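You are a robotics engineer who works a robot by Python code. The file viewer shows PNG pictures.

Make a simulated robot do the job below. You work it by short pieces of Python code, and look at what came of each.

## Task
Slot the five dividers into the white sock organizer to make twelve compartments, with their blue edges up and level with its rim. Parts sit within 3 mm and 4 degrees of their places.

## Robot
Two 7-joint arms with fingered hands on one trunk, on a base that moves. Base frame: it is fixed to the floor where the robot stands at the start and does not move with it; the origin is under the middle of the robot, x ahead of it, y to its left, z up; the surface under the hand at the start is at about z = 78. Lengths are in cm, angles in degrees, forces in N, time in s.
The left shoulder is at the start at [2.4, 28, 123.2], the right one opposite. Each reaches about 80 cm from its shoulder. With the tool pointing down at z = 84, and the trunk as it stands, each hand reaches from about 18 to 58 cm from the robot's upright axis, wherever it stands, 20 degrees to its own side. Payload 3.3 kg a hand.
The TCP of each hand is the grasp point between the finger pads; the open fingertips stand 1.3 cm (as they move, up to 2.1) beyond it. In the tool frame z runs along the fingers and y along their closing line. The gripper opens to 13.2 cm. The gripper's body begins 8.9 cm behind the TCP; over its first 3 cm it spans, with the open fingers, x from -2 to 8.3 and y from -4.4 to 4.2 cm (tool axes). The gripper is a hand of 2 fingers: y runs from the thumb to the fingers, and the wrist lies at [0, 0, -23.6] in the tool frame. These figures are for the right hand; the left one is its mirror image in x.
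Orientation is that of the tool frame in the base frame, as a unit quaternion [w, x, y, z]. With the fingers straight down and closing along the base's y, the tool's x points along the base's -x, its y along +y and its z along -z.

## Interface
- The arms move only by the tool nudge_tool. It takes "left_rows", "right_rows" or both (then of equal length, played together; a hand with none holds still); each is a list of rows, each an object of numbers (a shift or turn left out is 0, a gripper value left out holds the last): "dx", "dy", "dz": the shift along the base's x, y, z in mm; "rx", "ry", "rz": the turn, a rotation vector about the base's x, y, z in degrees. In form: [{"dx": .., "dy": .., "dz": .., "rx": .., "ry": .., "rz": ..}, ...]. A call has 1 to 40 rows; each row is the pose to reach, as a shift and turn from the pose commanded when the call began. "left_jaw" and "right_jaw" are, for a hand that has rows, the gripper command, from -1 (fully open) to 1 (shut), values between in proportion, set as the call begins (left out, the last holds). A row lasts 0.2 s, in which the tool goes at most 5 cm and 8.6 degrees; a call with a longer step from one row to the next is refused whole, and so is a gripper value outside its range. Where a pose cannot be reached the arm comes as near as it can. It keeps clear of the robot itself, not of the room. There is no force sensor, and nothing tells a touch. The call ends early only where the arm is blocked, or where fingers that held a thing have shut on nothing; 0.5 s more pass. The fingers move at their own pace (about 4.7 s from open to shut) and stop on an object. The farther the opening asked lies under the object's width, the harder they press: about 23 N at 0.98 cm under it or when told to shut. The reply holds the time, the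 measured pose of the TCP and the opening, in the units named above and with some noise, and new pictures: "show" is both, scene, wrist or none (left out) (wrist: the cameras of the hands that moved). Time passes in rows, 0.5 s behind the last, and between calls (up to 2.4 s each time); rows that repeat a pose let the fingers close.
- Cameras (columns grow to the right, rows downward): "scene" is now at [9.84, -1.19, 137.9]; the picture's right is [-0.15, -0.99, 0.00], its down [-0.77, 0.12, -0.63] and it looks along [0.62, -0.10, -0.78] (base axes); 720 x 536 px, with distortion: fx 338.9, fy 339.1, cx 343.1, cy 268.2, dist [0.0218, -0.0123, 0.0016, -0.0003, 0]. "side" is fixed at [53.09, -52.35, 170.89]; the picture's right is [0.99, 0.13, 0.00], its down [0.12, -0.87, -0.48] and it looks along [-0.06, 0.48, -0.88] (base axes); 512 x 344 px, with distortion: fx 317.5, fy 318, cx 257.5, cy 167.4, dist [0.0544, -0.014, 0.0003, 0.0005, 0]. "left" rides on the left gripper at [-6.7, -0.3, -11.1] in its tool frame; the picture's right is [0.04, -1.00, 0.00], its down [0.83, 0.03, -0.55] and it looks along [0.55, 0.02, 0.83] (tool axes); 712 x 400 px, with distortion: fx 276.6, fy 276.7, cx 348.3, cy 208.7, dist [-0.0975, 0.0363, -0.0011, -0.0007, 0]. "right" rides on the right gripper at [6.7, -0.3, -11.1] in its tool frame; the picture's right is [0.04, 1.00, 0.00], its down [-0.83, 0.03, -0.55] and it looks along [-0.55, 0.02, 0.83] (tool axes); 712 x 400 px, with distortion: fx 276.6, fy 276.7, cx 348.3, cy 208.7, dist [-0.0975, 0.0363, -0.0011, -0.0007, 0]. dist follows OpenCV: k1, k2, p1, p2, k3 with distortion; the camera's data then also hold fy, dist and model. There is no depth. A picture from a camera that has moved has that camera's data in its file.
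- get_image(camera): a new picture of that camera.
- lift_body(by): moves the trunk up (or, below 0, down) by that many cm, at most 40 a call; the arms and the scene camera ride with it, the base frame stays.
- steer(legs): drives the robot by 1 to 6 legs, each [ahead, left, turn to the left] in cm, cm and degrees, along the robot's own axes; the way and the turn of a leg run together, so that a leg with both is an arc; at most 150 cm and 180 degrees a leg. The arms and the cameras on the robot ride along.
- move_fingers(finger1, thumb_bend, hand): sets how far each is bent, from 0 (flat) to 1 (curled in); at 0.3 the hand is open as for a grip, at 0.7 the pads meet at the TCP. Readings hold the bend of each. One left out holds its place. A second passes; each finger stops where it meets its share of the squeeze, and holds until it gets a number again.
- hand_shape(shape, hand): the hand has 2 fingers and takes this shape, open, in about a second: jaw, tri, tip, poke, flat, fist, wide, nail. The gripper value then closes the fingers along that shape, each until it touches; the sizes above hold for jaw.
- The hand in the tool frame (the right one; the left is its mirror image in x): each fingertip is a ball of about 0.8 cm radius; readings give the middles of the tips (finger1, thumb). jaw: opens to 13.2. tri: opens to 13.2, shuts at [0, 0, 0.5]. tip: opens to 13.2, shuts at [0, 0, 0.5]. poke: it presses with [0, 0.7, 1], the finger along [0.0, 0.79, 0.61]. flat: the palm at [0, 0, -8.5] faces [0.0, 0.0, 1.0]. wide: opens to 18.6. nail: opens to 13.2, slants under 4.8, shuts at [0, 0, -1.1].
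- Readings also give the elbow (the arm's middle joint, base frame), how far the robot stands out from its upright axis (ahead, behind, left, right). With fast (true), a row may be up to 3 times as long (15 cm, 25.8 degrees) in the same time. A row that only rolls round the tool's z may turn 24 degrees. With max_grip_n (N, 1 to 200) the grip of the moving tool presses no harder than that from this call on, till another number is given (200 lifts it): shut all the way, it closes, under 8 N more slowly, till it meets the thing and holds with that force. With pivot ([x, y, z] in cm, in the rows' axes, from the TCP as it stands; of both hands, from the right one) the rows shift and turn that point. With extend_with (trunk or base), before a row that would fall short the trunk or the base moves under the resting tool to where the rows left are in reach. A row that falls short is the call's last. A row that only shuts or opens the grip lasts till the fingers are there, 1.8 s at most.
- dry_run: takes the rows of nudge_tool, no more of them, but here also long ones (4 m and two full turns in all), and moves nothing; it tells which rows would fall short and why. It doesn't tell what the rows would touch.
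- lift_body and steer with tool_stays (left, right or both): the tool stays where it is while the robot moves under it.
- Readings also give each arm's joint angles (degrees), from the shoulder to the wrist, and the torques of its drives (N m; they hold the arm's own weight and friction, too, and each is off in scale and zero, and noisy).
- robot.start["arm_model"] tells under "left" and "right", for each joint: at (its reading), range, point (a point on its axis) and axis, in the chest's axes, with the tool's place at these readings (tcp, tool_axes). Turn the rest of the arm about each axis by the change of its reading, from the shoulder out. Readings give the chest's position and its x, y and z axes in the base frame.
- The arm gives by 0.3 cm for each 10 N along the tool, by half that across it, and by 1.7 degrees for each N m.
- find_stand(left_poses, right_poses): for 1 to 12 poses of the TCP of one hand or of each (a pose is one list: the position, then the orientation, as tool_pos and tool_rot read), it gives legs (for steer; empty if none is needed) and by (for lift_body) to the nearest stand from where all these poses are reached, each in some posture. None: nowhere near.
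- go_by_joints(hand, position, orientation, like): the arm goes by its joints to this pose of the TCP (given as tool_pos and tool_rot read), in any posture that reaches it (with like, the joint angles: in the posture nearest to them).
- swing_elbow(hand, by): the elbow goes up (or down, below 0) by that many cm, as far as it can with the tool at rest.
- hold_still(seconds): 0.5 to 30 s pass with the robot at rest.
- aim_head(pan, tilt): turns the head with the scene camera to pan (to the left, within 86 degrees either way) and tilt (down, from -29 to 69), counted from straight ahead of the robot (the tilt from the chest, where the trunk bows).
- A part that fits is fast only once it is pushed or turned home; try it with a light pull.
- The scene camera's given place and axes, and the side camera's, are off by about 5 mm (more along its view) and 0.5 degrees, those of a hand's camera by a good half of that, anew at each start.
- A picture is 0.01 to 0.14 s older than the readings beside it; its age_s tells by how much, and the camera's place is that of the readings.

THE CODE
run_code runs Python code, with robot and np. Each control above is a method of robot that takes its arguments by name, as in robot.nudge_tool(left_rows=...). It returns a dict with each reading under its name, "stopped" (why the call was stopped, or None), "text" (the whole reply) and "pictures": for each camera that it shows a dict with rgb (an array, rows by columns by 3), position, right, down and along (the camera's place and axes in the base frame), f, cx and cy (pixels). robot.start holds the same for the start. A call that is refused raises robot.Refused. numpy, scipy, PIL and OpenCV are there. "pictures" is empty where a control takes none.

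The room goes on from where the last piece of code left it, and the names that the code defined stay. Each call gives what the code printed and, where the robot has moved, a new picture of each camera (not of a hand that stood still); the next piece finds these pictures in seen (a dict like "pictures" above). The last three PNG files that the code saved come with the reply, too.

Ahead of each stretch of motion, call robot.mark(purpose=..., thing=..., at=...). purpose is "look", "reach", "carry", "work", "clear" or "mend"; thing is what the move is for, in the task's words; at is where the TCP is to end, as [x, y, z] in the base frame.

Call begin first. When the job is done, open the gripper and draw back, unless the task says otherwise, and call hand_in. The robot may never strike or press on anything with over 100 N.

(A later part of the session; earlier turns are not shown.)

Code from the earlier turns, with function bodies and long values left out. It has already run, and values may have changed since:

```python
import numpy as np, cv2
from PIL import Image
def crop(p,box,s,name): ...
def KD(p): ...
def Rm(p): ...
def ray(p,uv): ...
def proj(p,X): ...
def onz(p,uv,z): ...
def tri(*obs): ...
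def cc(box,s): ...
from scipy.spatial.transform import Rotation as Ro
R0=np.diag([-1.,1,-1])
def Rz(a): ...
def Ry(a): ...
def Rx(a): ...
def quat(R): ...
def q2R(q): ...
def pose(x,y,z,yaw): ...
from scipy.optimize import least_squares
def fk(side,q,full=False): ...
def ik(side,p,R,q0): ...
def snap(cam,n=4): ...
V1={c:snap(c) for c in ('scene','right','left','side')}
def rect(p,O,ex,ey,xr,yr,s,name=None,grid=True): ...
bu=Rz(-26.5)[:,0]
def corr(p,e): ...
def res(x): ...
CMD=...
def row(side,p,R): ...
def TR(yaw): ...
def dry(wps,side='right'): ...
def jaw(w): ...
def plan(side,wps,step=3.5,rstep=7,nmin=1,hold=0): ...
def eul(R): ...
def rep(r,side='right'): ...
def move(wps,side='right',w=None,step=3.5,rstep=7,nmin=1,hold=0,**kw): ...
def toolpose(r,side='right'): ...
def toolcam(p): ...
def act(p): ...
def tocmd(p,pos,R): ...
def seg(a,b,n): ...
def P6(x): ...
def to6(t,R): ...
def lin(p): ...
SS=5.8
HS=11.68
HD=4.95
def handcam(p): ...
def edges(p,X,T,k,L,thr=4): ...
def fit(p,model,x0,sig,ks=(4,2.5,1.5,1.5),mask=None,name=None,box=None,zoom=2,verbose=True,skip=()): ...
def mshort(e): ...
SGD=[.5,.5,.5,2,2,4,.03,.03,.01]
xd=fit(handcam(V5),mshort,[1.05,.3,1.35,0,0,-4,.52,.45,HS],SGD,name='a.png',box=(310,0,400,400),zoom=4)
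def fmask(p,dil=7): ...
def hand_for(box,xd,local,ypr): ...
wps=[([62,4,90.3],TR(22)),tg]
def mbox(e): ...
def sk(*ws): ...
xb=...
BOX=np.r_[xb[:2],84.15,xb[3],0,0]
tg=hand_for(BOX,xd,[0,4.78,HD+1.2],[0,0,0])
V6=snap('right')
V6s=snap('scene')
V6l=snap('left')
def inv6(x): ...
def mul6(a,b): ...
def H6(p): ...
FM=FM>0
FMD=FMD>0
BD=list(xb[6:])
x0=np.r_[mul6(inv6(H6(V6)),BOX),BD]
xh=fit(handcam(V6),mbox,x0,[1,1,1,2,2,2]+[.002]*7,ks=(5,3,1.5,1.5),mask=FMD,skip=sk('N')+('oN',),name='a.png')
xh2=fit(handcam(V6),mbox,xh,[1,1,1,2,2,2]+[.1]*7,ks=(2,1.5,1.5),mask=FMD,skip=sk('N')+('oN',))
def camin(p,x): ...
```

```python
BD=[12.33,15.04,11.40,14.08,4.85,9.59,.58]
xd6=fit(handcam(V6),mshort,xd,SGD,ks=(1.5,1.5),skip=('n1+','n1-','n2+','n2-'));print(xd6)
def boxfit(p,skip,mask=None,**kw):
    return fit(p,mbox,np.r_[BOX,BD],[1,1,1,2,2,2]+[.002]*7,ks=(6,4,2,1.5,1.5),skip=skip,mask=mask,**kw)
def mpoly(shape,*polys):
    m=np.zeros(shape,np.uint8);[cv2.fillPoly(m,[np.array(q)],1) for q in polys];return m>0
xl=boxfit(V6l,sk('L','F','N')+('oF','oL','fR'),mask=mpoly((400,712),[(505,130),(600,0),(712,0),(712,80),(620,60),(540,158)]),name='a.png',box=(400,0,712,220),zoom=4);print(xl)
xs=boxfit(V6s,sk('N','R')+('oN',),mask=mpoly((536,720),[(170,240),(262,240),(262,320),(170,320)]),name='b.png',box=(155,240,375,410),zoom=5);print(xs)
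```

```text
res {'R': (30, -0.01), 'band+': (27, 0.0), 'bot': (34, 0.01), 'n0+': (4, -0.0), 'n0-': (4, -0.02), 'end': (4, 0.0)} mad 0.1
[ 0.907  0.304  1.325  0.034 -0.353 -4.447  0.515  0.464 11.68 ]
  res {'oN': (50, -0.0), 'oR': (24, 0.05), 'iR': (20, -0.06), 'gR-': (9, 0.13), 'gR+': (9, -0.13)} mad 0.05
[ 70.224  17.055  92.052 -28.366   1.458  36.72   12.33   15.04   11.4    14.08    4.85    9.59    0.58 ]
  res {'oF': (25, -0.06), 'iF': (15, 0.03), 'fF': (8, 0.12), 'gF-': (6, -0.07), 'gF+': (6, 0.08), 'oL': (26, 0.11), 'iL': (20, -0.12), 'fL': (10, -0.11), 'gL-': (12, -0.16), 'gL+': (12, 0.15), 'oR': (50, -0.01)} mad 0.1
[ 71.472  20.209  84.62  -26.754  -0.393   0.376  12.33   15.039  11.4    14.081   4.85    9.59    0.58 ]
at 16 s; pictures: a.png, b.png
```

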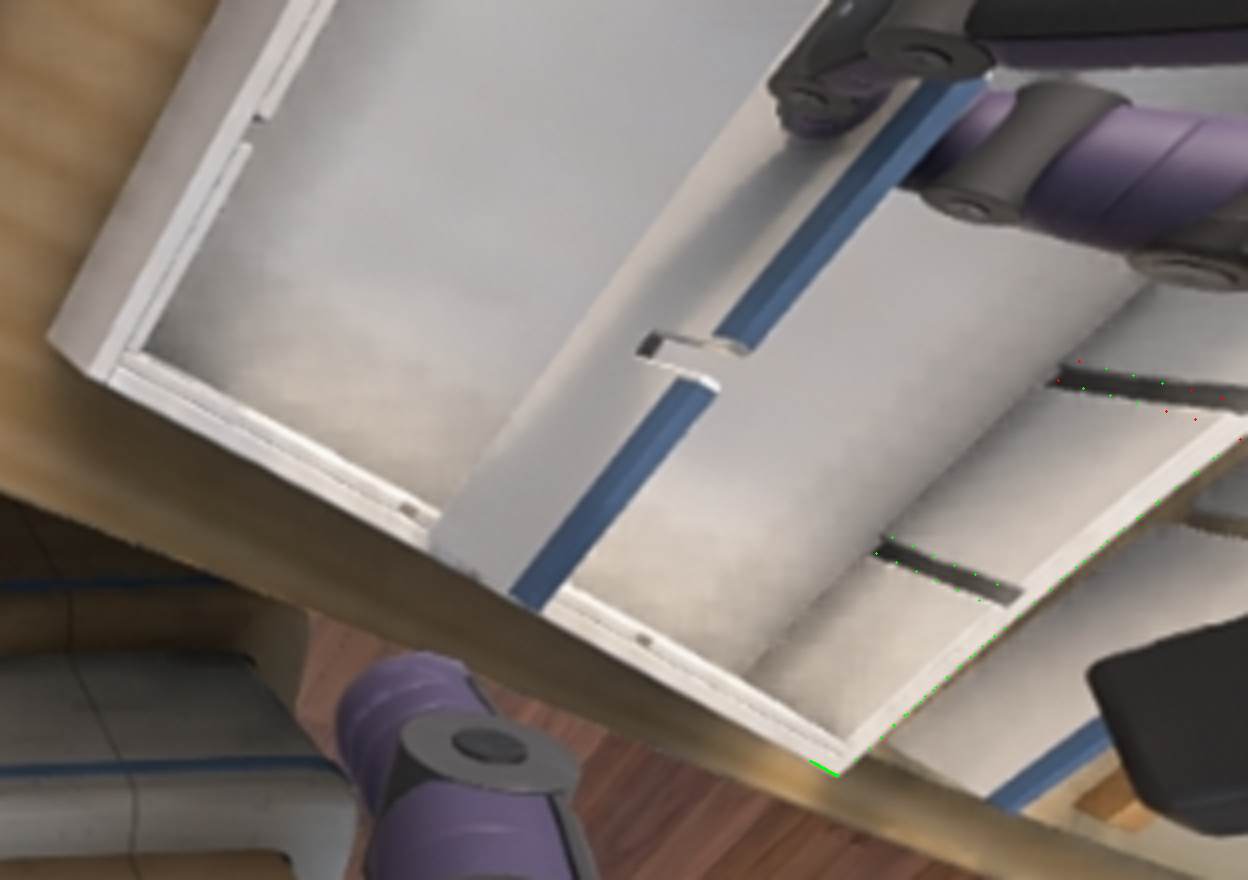

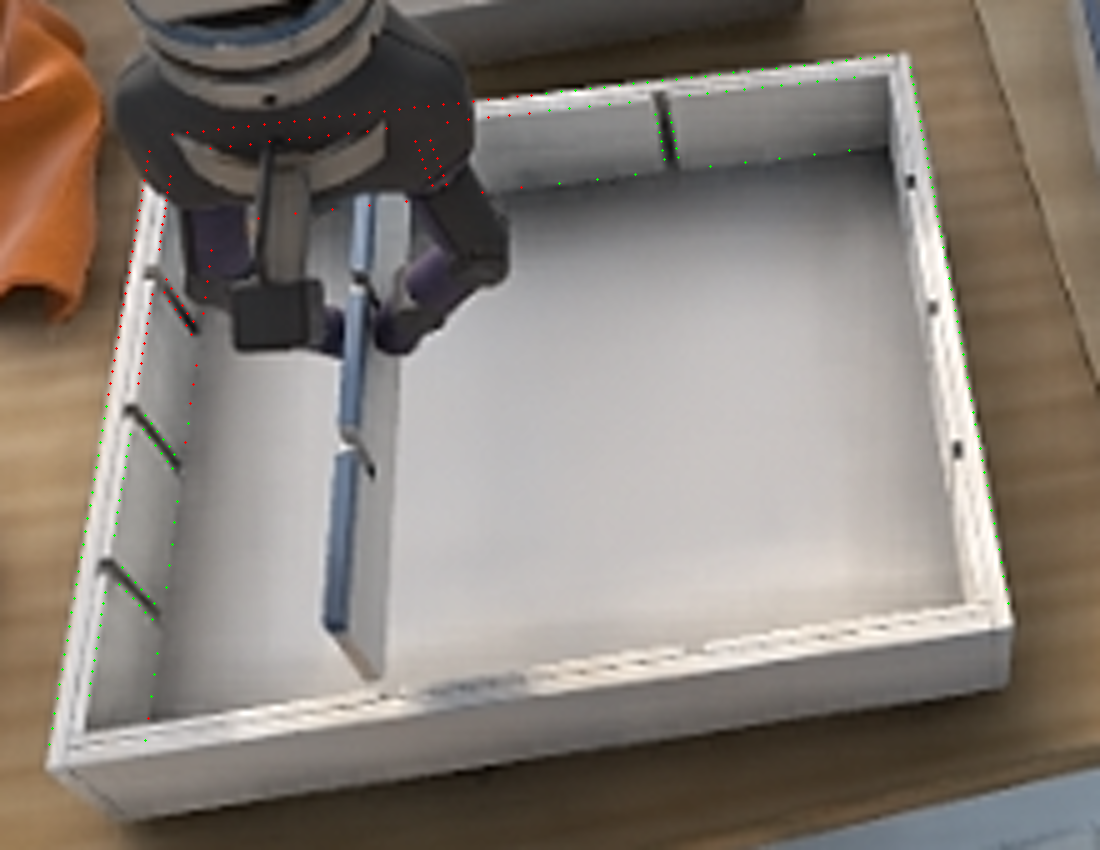

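```python
import inspect
def rob(r): return np.sign(r)*np.sqrt(2*(np.sqrt(1+r*r)-1))
def fit(p,model,x0,sig,ks=(4,2.5,1.5,1.5),mask=None,name=None,box=None,zoom=2,verbose=True,skip=()):
    x=np.array(x0,float);x0=x.copy();sig=np.array(sig,float);cache={}
    def W(x):
        key=tuple(x[6:])
        if key not in cache:
            m=[(k,v) for k,v in model(x[6:]) if k not in skip]
            cache[key]=(np.array([a for k,v in m for a,b in v]),np.array([b for k,v in m for a,b in v]),np.array([k for k,v in m for _ in v]))
        X,T,L=cache[key];t,R=P6(x);return X@R.T+t,T@R.T,L
    for k in ks:
        X,T,L=W(x);e,n,ok=edges(p,X,T,k,L)
        if mask is not None:
            u=np.clip(proj(p,X),-1e4,1e4).round().astype(int);ok&=~mask[np.clip(u[:,1],0,mask.shape[0]-1),np.clip(u[:,0],0,mask.shape[1]-1)]
        f=lambda x:np.r_[rob(((proj(p,W(x)[0])-e)*n).sum(1)[ok]/.3),(x-x0)/sig]
        s=least_squares(f,x,x_scale=sig);x=s.x
    rs=s.fun[:ok.sum()]*.3
    if verbose: print('  res',{str(l):(int((L[ok]==l).sum()),round(float(np.median(rs[L[ok]==l])),2)) for l in dict.fromkeys(L[ok])},'mad',round(float(np.median(abs(rs))),2))
    if name:
        box=box or (0,0,p['rgb'].shape[1],p['rgb'].shape[0])
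        im=cv2.resize(p['rgb'][box[1]:box[3],box[0]:box[2]],None,fx=zoom,fy=zoom,interpolation=cv2.INTER_CUBIC)
        for u,o in zip(proj(p,W(x)[0]),ok):
            if abs(u).max()<2000: cv2.circle(im,tuple(int(v) for v in ((u-box[:2]+.5)*zoom-.5).round()),1,(0,255,0) if o else (255,0,0),-1)
        Image.fromarray(im).save(name)
    return x
SKL=('fL','gL+','gL-','fN','gN+','gN-','oF','oL')+sk('F')
xl=fit(V6l,mbox,np.r_[BOX,BD],[.5,.5,.5,.4,.3,.3]+[.002]*7,ks=(4,2,1.5,1.5),skip=SKL+('iN','iL','iR'),mask=mpoly((400,712),[(505,130),(600,0),(712,0),(712,80),(620,60),(540,158)]));print(xl)
xl=fit(V6l,mbox,xl,[.5,.5,.5,.4,.3,.3]+[.002]*7,ks=(2,1.5,1.5),skip=SKL,mask=mpoly((400,712),[(505,130),(600,0),(712,0),(712,80),(620,60),(540,158)]),name='a.png',box=(400,0,712,220),zoom=4);print(xl)
def wire(p,rel,hl,box,zoom,name,extra=True):
    im=cv2.resize(p['rgb'][box[1]:box[3],box[0]:box[2]],None,fx=zoom,fy=zoom,interpolation=cv2.INTER_CUBIC);t,R=P6(rel)
    pts=[]
    for y in (-.25,.25):
        for z in (0,-.78,-HD): pts+=[a for a,b in seg([-hl,y,z],[hl,y,z],100)]
        for x in (-hl,hl): pts+=[a for a,b in seg([x,y,0],[x,y,-HD],25)]
    for u in proj(p,np.array(pts)@R.T+t):
        if abs(u).max()<2000: cv2.circle(im,tuple(int(v) for v in ((u-box[:2]+.5)*zoom-.5).round()),1,(255,0,0),-1)
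    g=[]
    for sx in (-1,1):
        for c in (-4.795,4.795): g+=[[sx*a,c+d,0] for a in (11.4,11.78) for d in (-.29,.29)]
        for c in (-SS,0,SS): g+=[[c+d,sx*a,0] for a in (14.08,14.47) for d in (-.29,.29)]
    for u in proj(p,g):
        if abs(u).max()<2000: cv2.circle(im,tuple(int(v) for v in ((u-box[:2]+.5)*zoom-.5).round()),2,(0,200,0),-1)
    Image.fromarray(im).save(name)
xdm=np.array([.89,.305,1.40,.1,-.05,-4.48]);rel=mul6(inv6(xh2),xdm);print(rel)
wire(camin(V6l,xl),rel,HS,(480,60,600,170),11,'b.png');wire(camin(V6s,xs),rel,HS,(200,290,260,395),11,'c.png')
```

```text
res {'oN': (47, 0.03), 'oR': (23, -0.07), 'fR': (12, 0.17), 'gR-': (12, 0.09), 'gR+': (12, -0.06)} mad 0.07
[ 71.677  21.259  84.271 -26.472   0.066   0.562  12.33   15.04   11.4    14.08    4.85    9.59    0.58 ]
  res {'oN': (47, 0.01), 'iN': (5, 0.79), 'iL': (14, -0.02), 'oR': (23, -0.24), 'iR': (20, 0.21), 'fR': (12, 0.12), 'gR-': (12, 0.14), 'gR+': (12, -0.05)} mad 0.11
[ 71.692  21.304  84.164 -26.445   0.076   0.128  12.33   15.041  11.399  14.079   4.851   9.59    0.581]
[-0.107  4.793  6.476 -0.08   0.24  -0.412]
at 16 s; pictures: a.png, b.png, c.png
```

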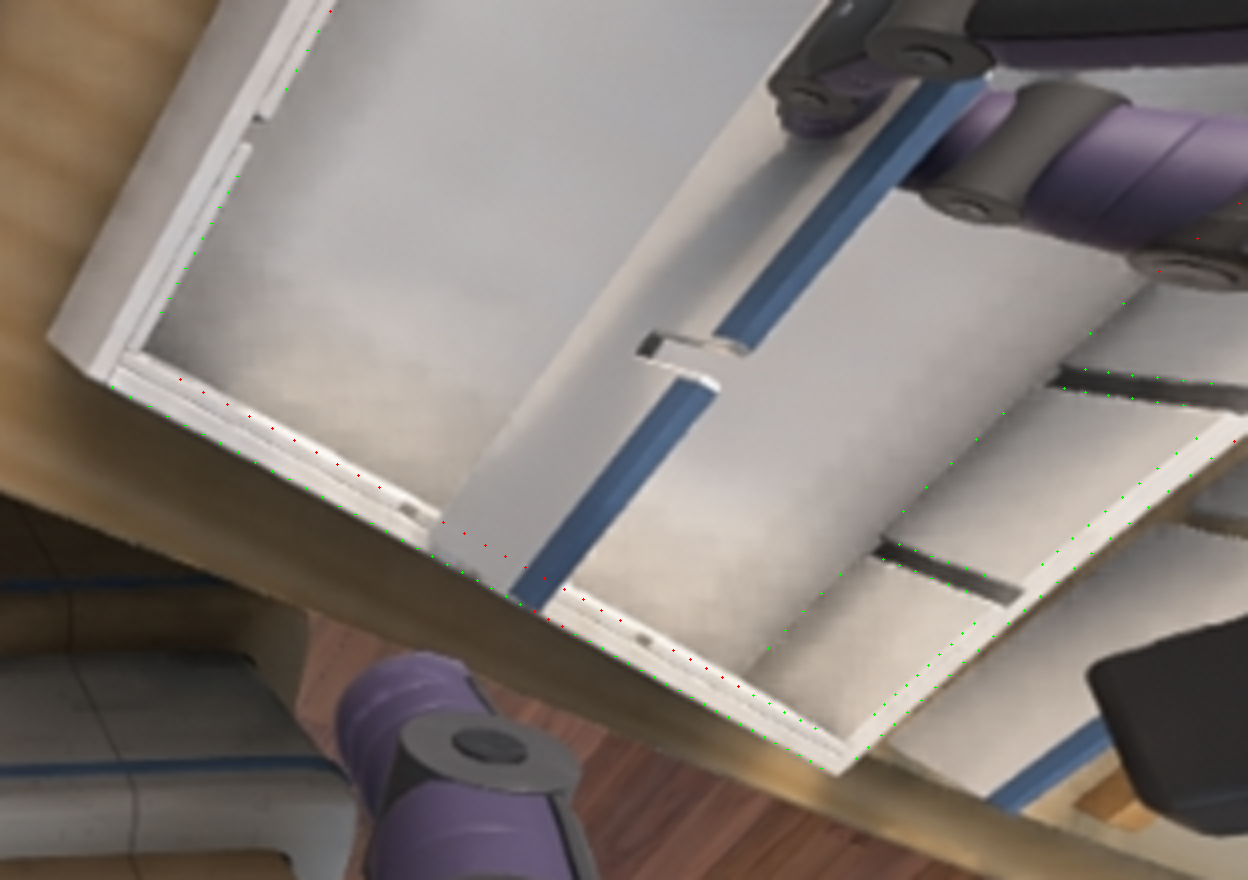

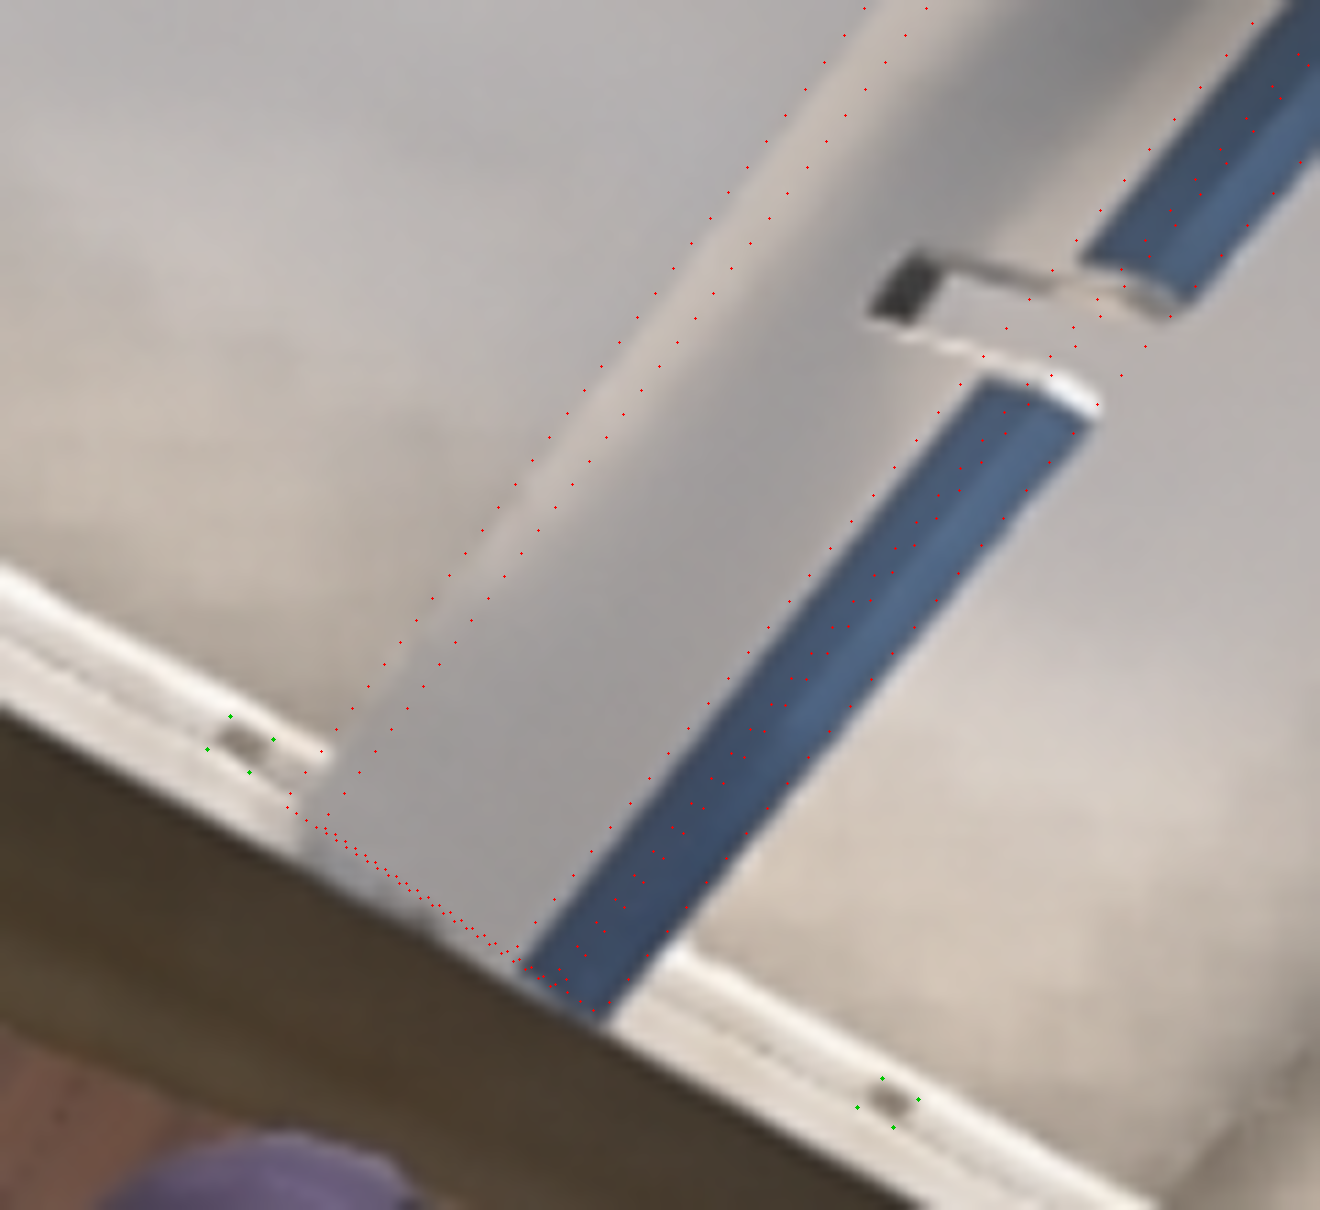

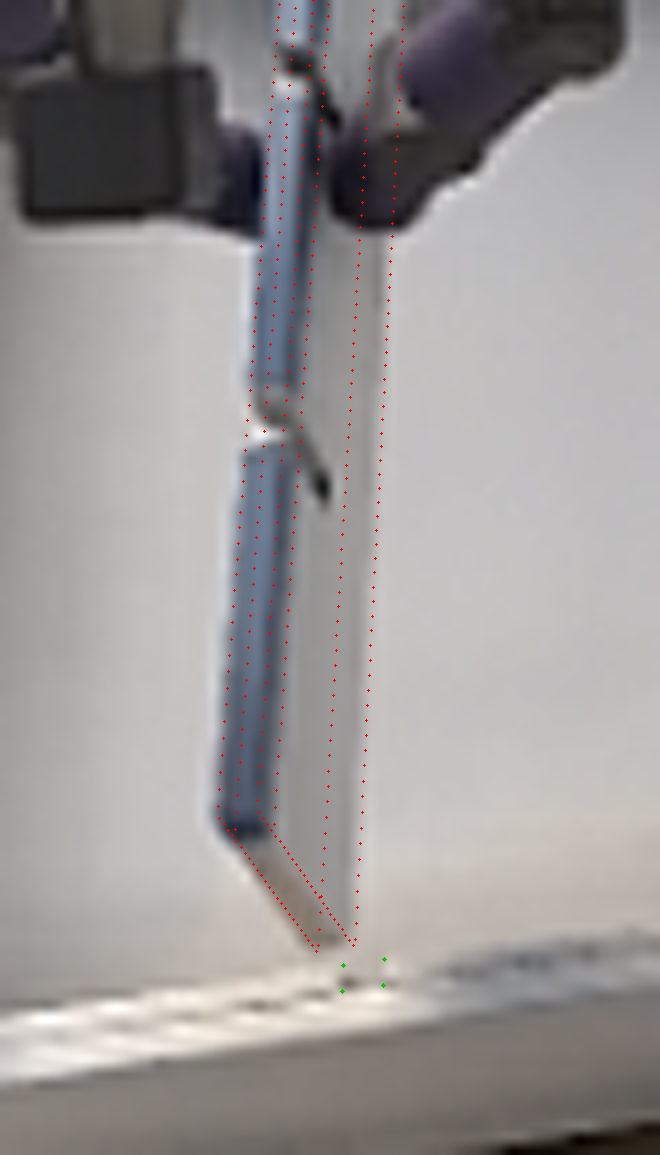

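```python
BOX=np.array([71.24,21.12,84.12,-26.48,0,0])
def ends(rel,hl):
    t,R=P6(rel);return t+R@[hl,0,-HD],t+R@[-hl,0,-HD]
def servo(rel,target):
    T=mul6(mul6(BOX,target),mul6(inv6(rel),inv6(BOX)));t,R=P6(T);p,Rc_=CMD['right'];return t+R@p,R@Rc_
def measure(xd,model=mshort,hl=HS,skip=sk('N')+('oN',),dskip=('n1+','n1-','n2+','n2-'),mask=None,dsig=[.1,.1,.05,.5,.3,1,.01,.01,.002]):
    p=snap('right',3);h=handcam(p)
    x=fit(h,mbox,np.r_[mul6(inv6(H6(p)),BOX),BD],[1,1,1,2,.3,.3]+[.002]*7,ks=(5,3,1.5,1.5),mask=FMD if mask is None else mask,skip=skip,verbose=False,name='a.png')
    d=fit(h,model,xd,dsig,ks=(3,1.5,1.5),skip=dskip)
    rel=mul6(inv6(x),d);print('inhand',d,'\nbox',mul6(H6(p),x),'\nrel',rel,'ends',*ends(rel,hl));p['xbox']=x;p['xd']=d;p['rel']=rel
    return p
xd=np.r_[xdm,.505,.463,HS]
r=move([servo(rel,[0,4.795,HD+.3,0,0,0])],step=.5)
V7=measure(xd);crop(V7,(280,200,420,400),7,'b.png')
```

```text
t 17.4 stopped None pos [72.51, 25.44, 87.86] cmd [72.595 25.526 87.606] ypr [-26.652  -0.617   4.859] cmd [-26.519  -0.452   4.932] w 0.02
   tips [[-0.06, 0.93, 0.55], [0.01, -0.54, 0.38]] bend [0.7, 0.7] q [93.9, -1.8, -108.7, 69.9, -68.5, 7.6, 99.6] tau [13.86, 0.07, 5.82, 0.48, 0.36, -0.23, 0.05] chest [30.0, 31.33, 123.16]
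  res {'R': (30, -0.01), 'band+': (27, 0.0), 'bot': (31, 0.01), 'n0+': (4, -0.02), 'n0-': (4, -0.01), 'end': (4, 0.01)} mad 0.08
inhand [ 0.891  0.299  1.389  0.039 -0.089 -4.423  0.51   0.46  11.68 ] 
box [ 71.254  21.19   83.999 -26.5    -0.192   0.092] 
rel [ 0.056  4.605  5.221 -0.224 -0.402  0.172] ends [11.771  4.574  0.353] [-11.589   4.666   0.189]
at 17 s; pictures: scene, right, side, a.png, b.png
```

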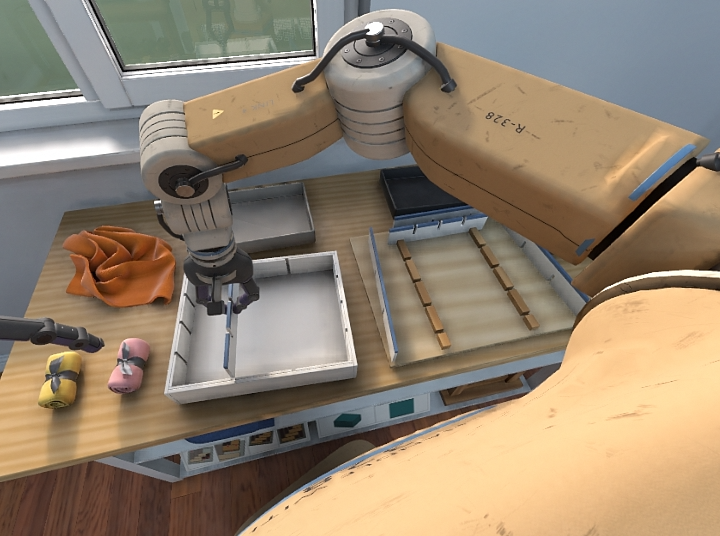

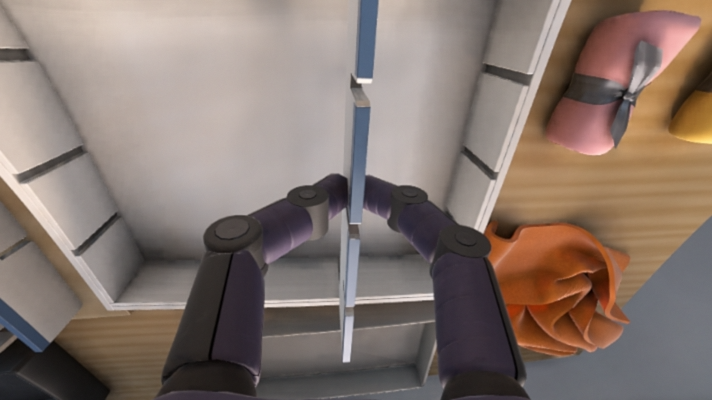

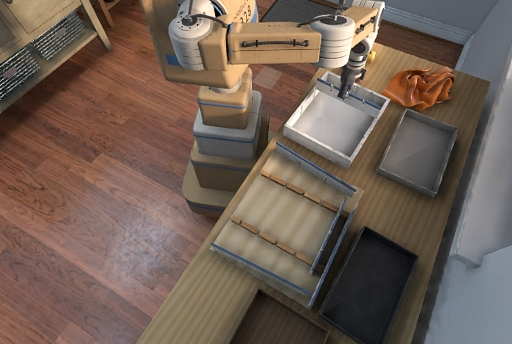

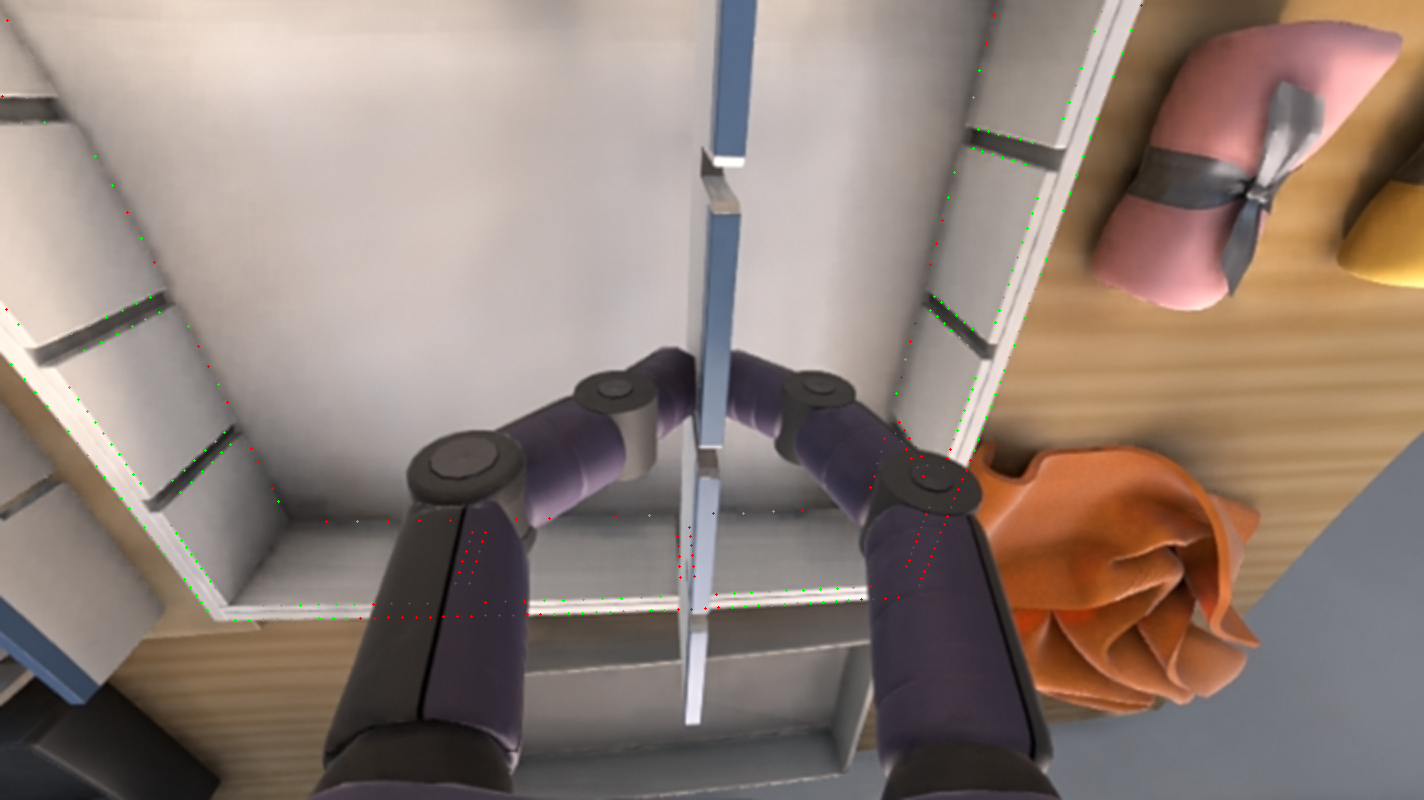

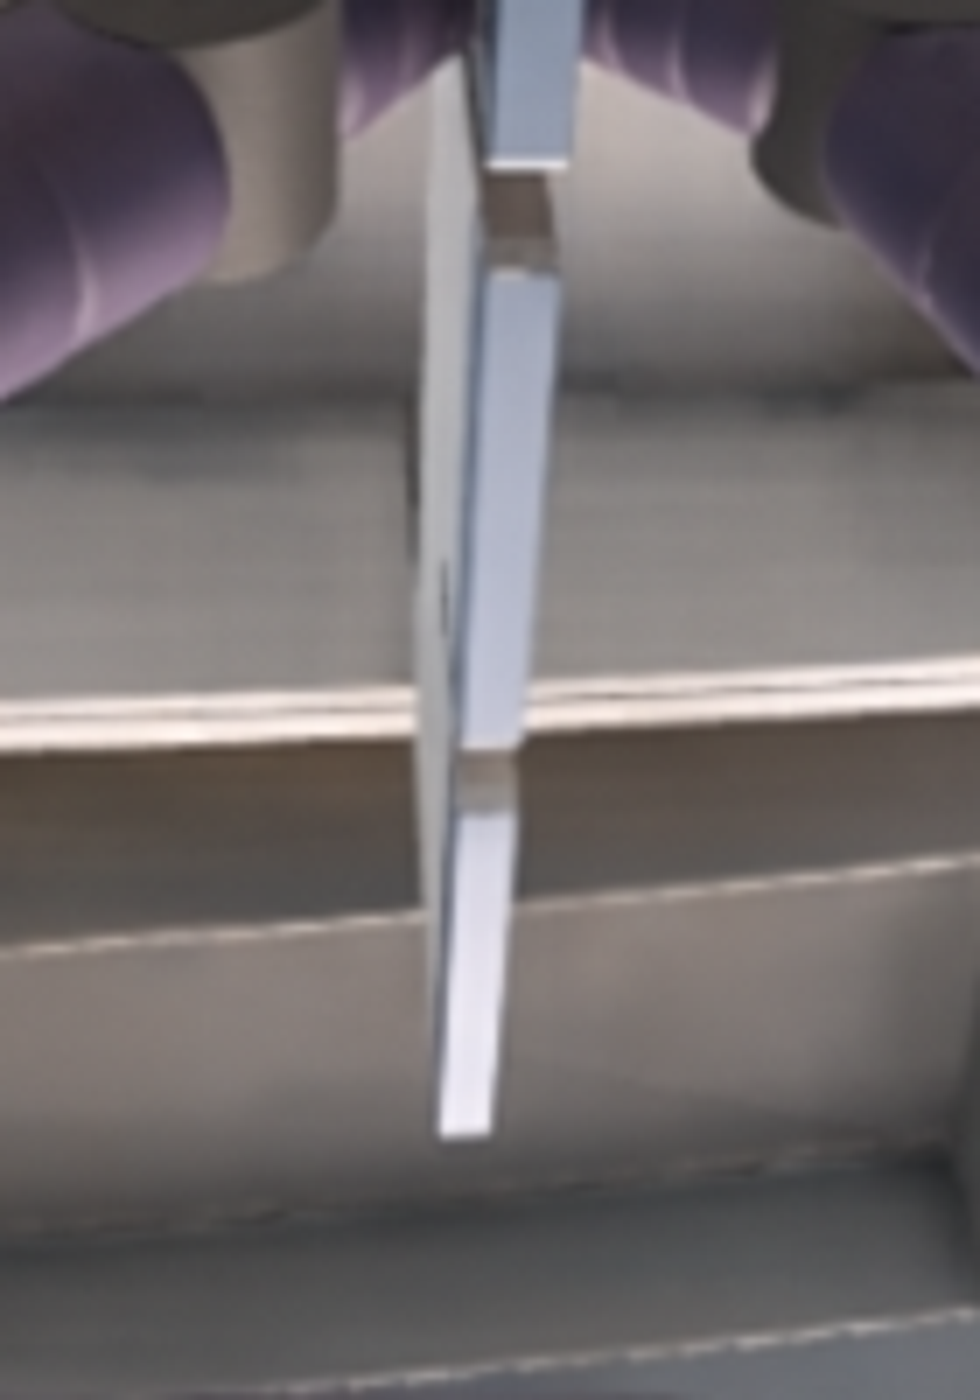

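```python
r=move([servo(V7['rel'],[0,4.795,HD+.12,0,0,0])],step=.5,nmin=2)
V8=measure(xd)
```

```text
t 18.1 stopped None pos [72.62, 25.58, 87.45] cmd [72.615 25.718 87.461] ypr [-26.262   0.063   4.811] cmd [-26.295  -0.049   4.761] w 0.02
   tips [[-0.06, 0.93, 0.55], [0.01, -0.54, 0.38]] bend [0.7, 0.7] q [93.7, -2.4, -109.0, 68.4, -68.2, 8.5, 98.2] tau [14.01, -0.62, 5.35, 0.14, 0.35, -0.14, 0.04] chest [30.0, 31.33, 123.16]
  res {'R': (30, 0.0), 'band+': (27, -0.0), 'bot': (31, 0.0), 'n0+': (4, -0.03), 'n0-': (4, 0.01), 'end': (4, 0.01)} mad 0.08
inhand [ 0.894  0.299  1.383  0.048 -0.099 -4.413  0.51   0.459 11.68 ] 
box [ 71.365  21.287  84.079 -26.403  -0.145   0.119] 
rel [0.073 4.798 5.003 0.289 0.071 0.19 ] ends [11.747  4.873  0.038] [-11.613   4.756   0.067]
at 18 s; pictures: scene, side, a.png
```

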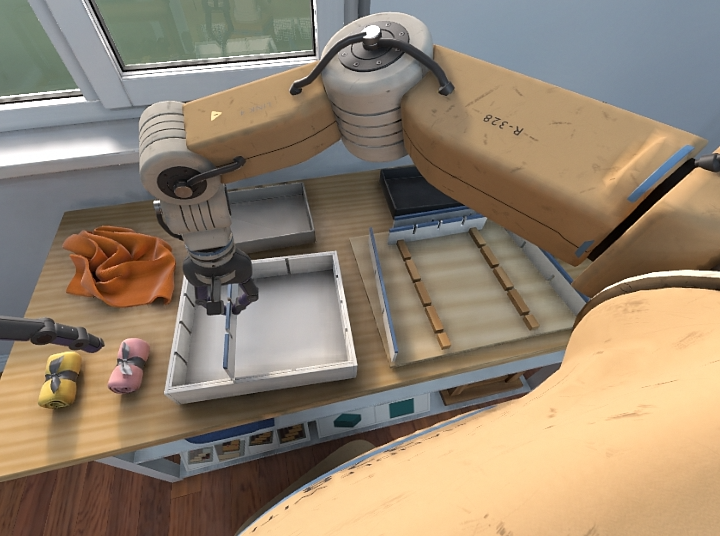

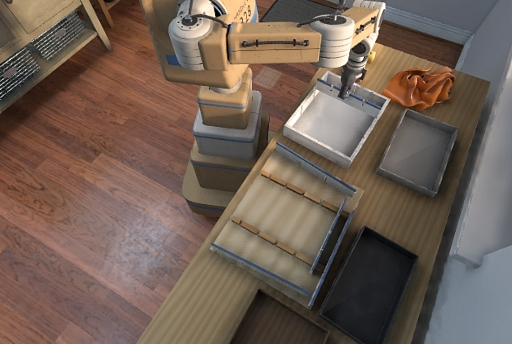

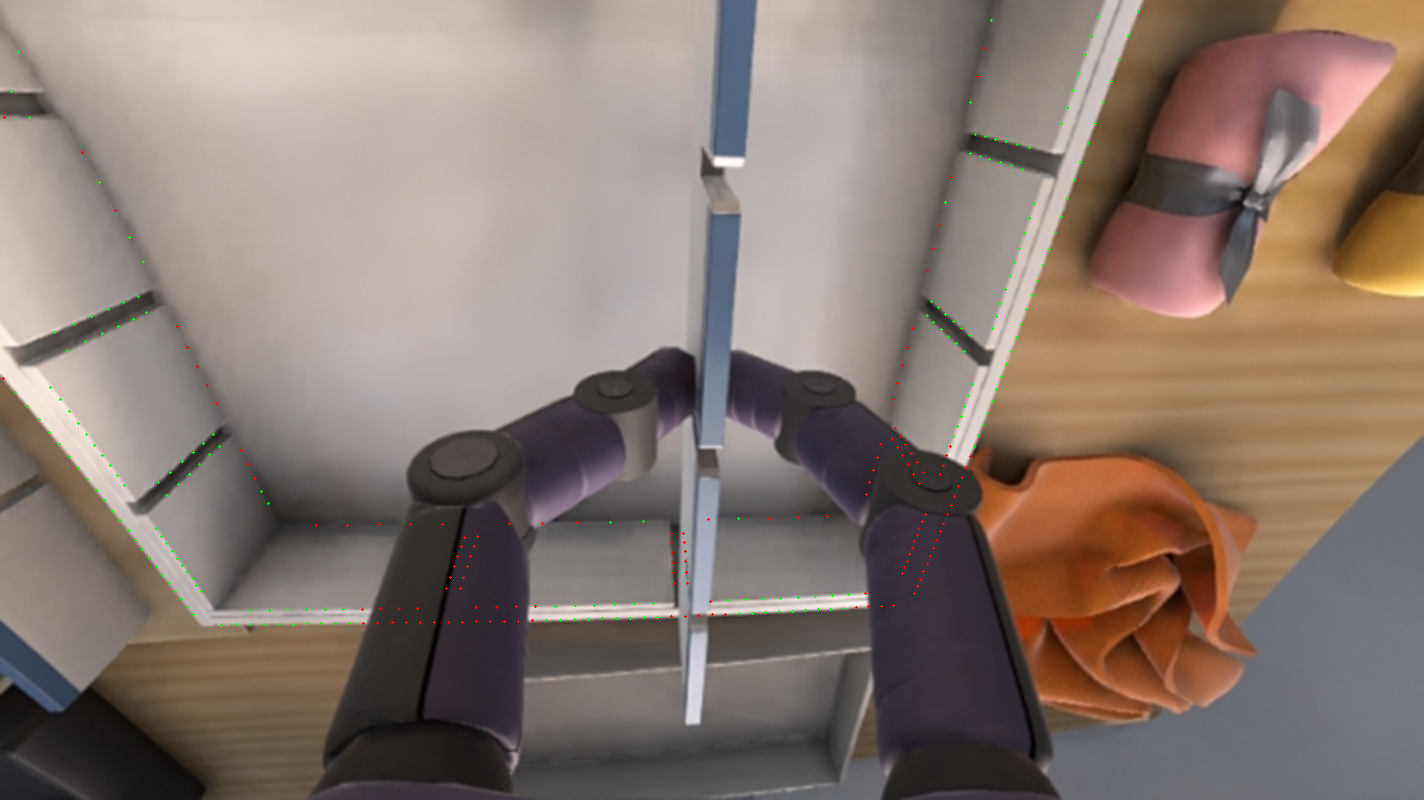

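```python
def part(rel,tgt,k=.5):
    t=np.array(tgt,float);o=rel+k*(t-rel);o[2]=t[2];return o
r=move([servo(V8['rel'],part(V8['rel'],[0,4.795,HD-.45,0,0,0],.55))],step=.2,nmin=3)
V9=measure(xd);V9l=snap('left');crop(V9l,(470,60,600,170),9,'b.png')
```

```text
t 19.0 stopped None pos [72.48, 25.6, 87.06] cmd [72.579 25.734 86.958] ypr [-26.262   0.063   4.811] cmd [-26.453  -0.089   4.656] w 0.02
   tips [[-0.06, 0.93, 0.55], [0.01, -0.54, 0.38]] bend [0.7, 0.7] q [93.0, -2.5, -109.2, 68.2, -67.8, 8.1, 98.2] tau [14.15, 0.11, 5.47, 0.53, 0.33, -0.23, 0.09] chest [30.0, 31.34, 123.16]
  res {'R': (30, -0.02), 'band+': (26, -0.03), 'bot': (30, 0.01), 'n0+': (4, -0.04), 'n0-': (4, 0.07), 'end': (4, -0.02)} mad 0.08
inhand [ 0.864  0.295  1.421 -0.24  -0.497 -4.469  0.506  0.454 11.68 ] 
box [ 71.361  21.256  83.96  -26.399  -0.256   0.055] 
rel [-0.072  4.769  4.555  0.038 -0.119  0.158] ends [11.618  4.79  -0.371] [-11.742   4.775  -0.42 ]
at 19 s; pictures: scene, right, side, a.png, b.png
```

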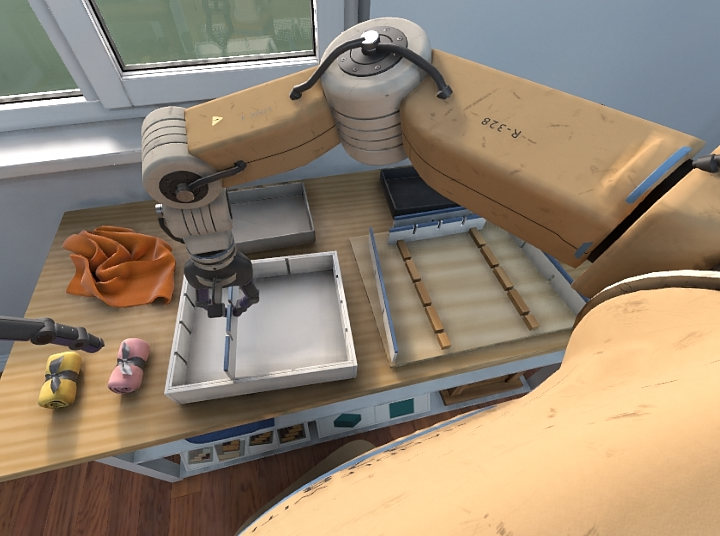

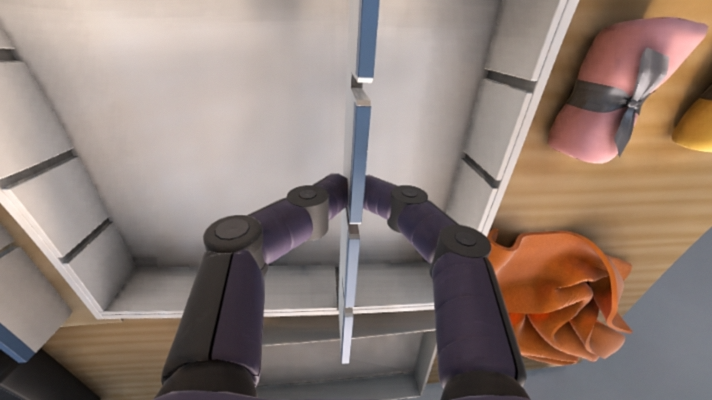

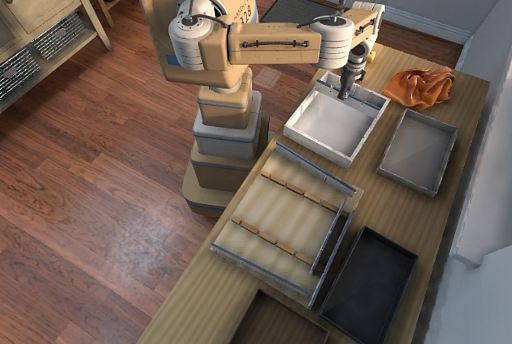

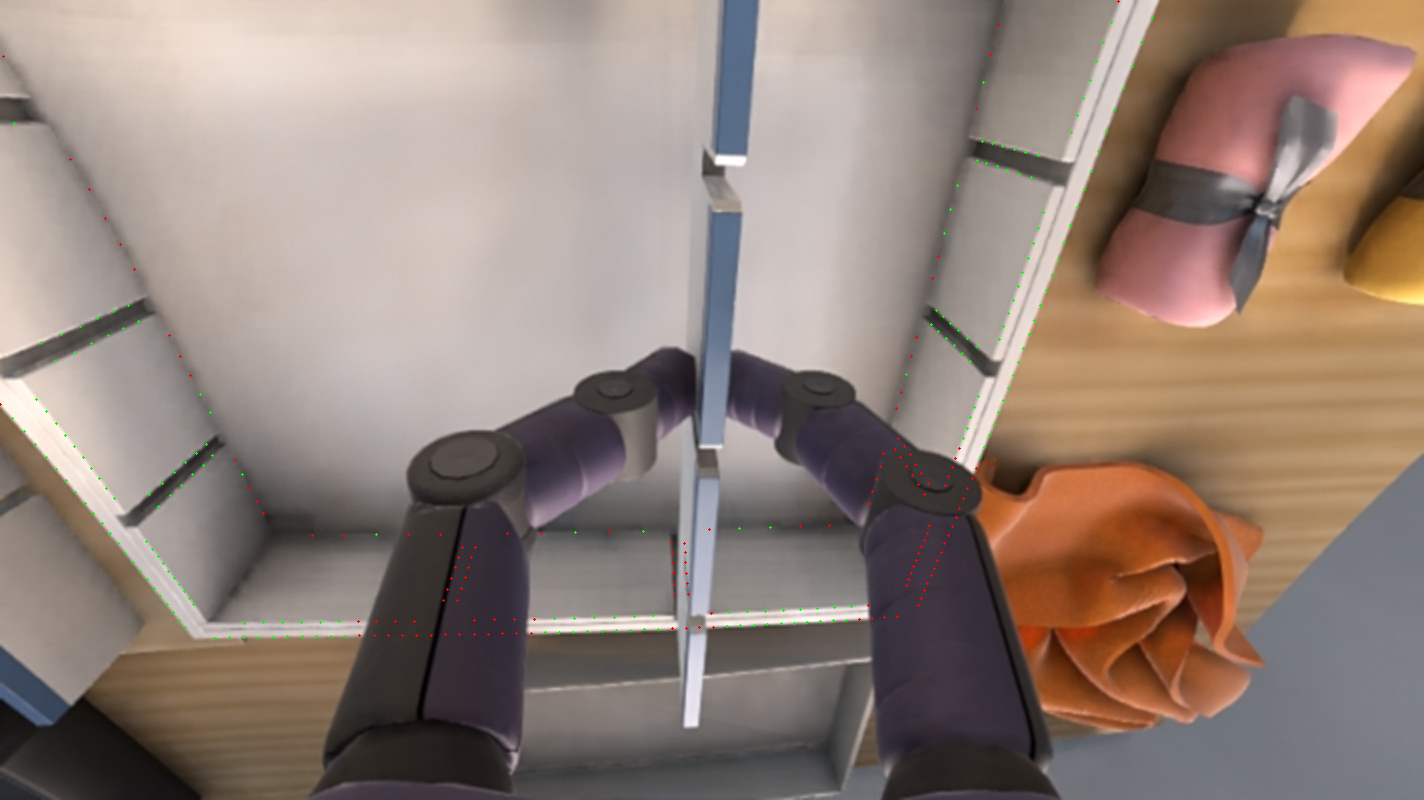

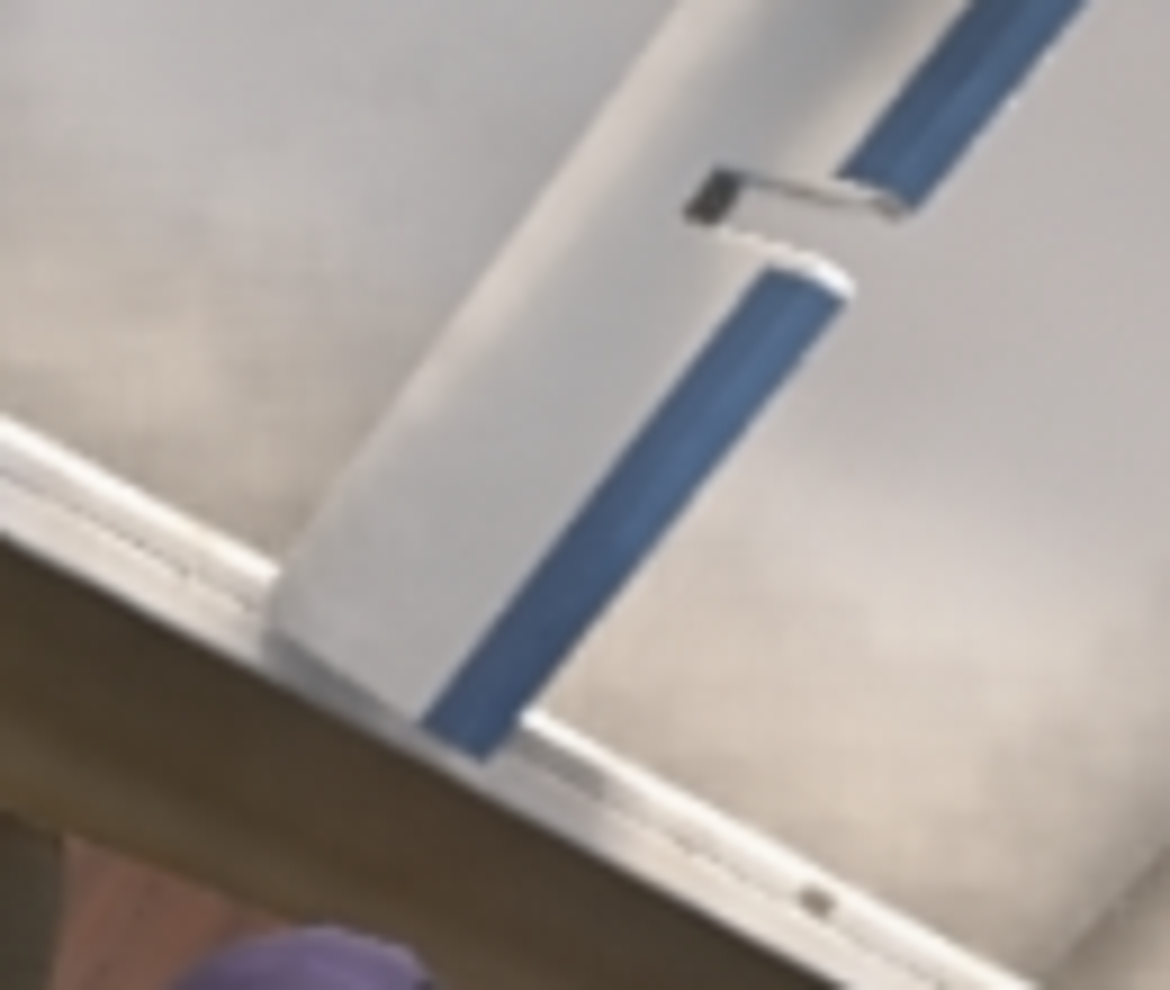

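```python
robot.mark(purpose='work',thing='first short divider',at=[72.6,25.7,82.5])
p,R=CMD['right']
r=move([(p+[0,0,-4.55]+.04*bu,R)],step=.6)
V10=measure(V9['xd']);V10l=snap('left');crop(V10l,(470,30,620,170),8,'b.png')
```

```text
t 21.0 stopped None pos [72.65, 25.6, 83.57] cmd [72.615 25.716 82.408] ypr [-26.494  -0.15    4.861] cmd [-26.453  -0.089   4.656] w 0.45
   tips [[-0.02, 0.83, 0.28], [0.04, -0.46, 0.34]] bend [0.7, 0.71] q [89.1, -4.5, -113.5, 63.0, -63.3, 7.9, 96.3] tau [3.31, -0.92, 0.8, 0.85, 0.9, -0.67, 0.04] chest [29.66, 31.22, 123.09]
  res {'R': (11, 0.28), 'band+': (10, -0.13), 'bot': (15, -0.17)} mad 0.35
inhand [ 0.862  0.312  1.435  0.664 -0.767 -4.278  0.517  0.454 11.68 ] 
box [ 71.412  21.258  84.029 -26.424  -0.404   0.029] 
rel [ 0.113  4.76   1.18   0.623 -0.611  0.366] ends [11.844  4.92  -3.645] [-11.513   4.665  -3.894]
at 21 s; pictures: scene, right, side, a.png, b.png
```

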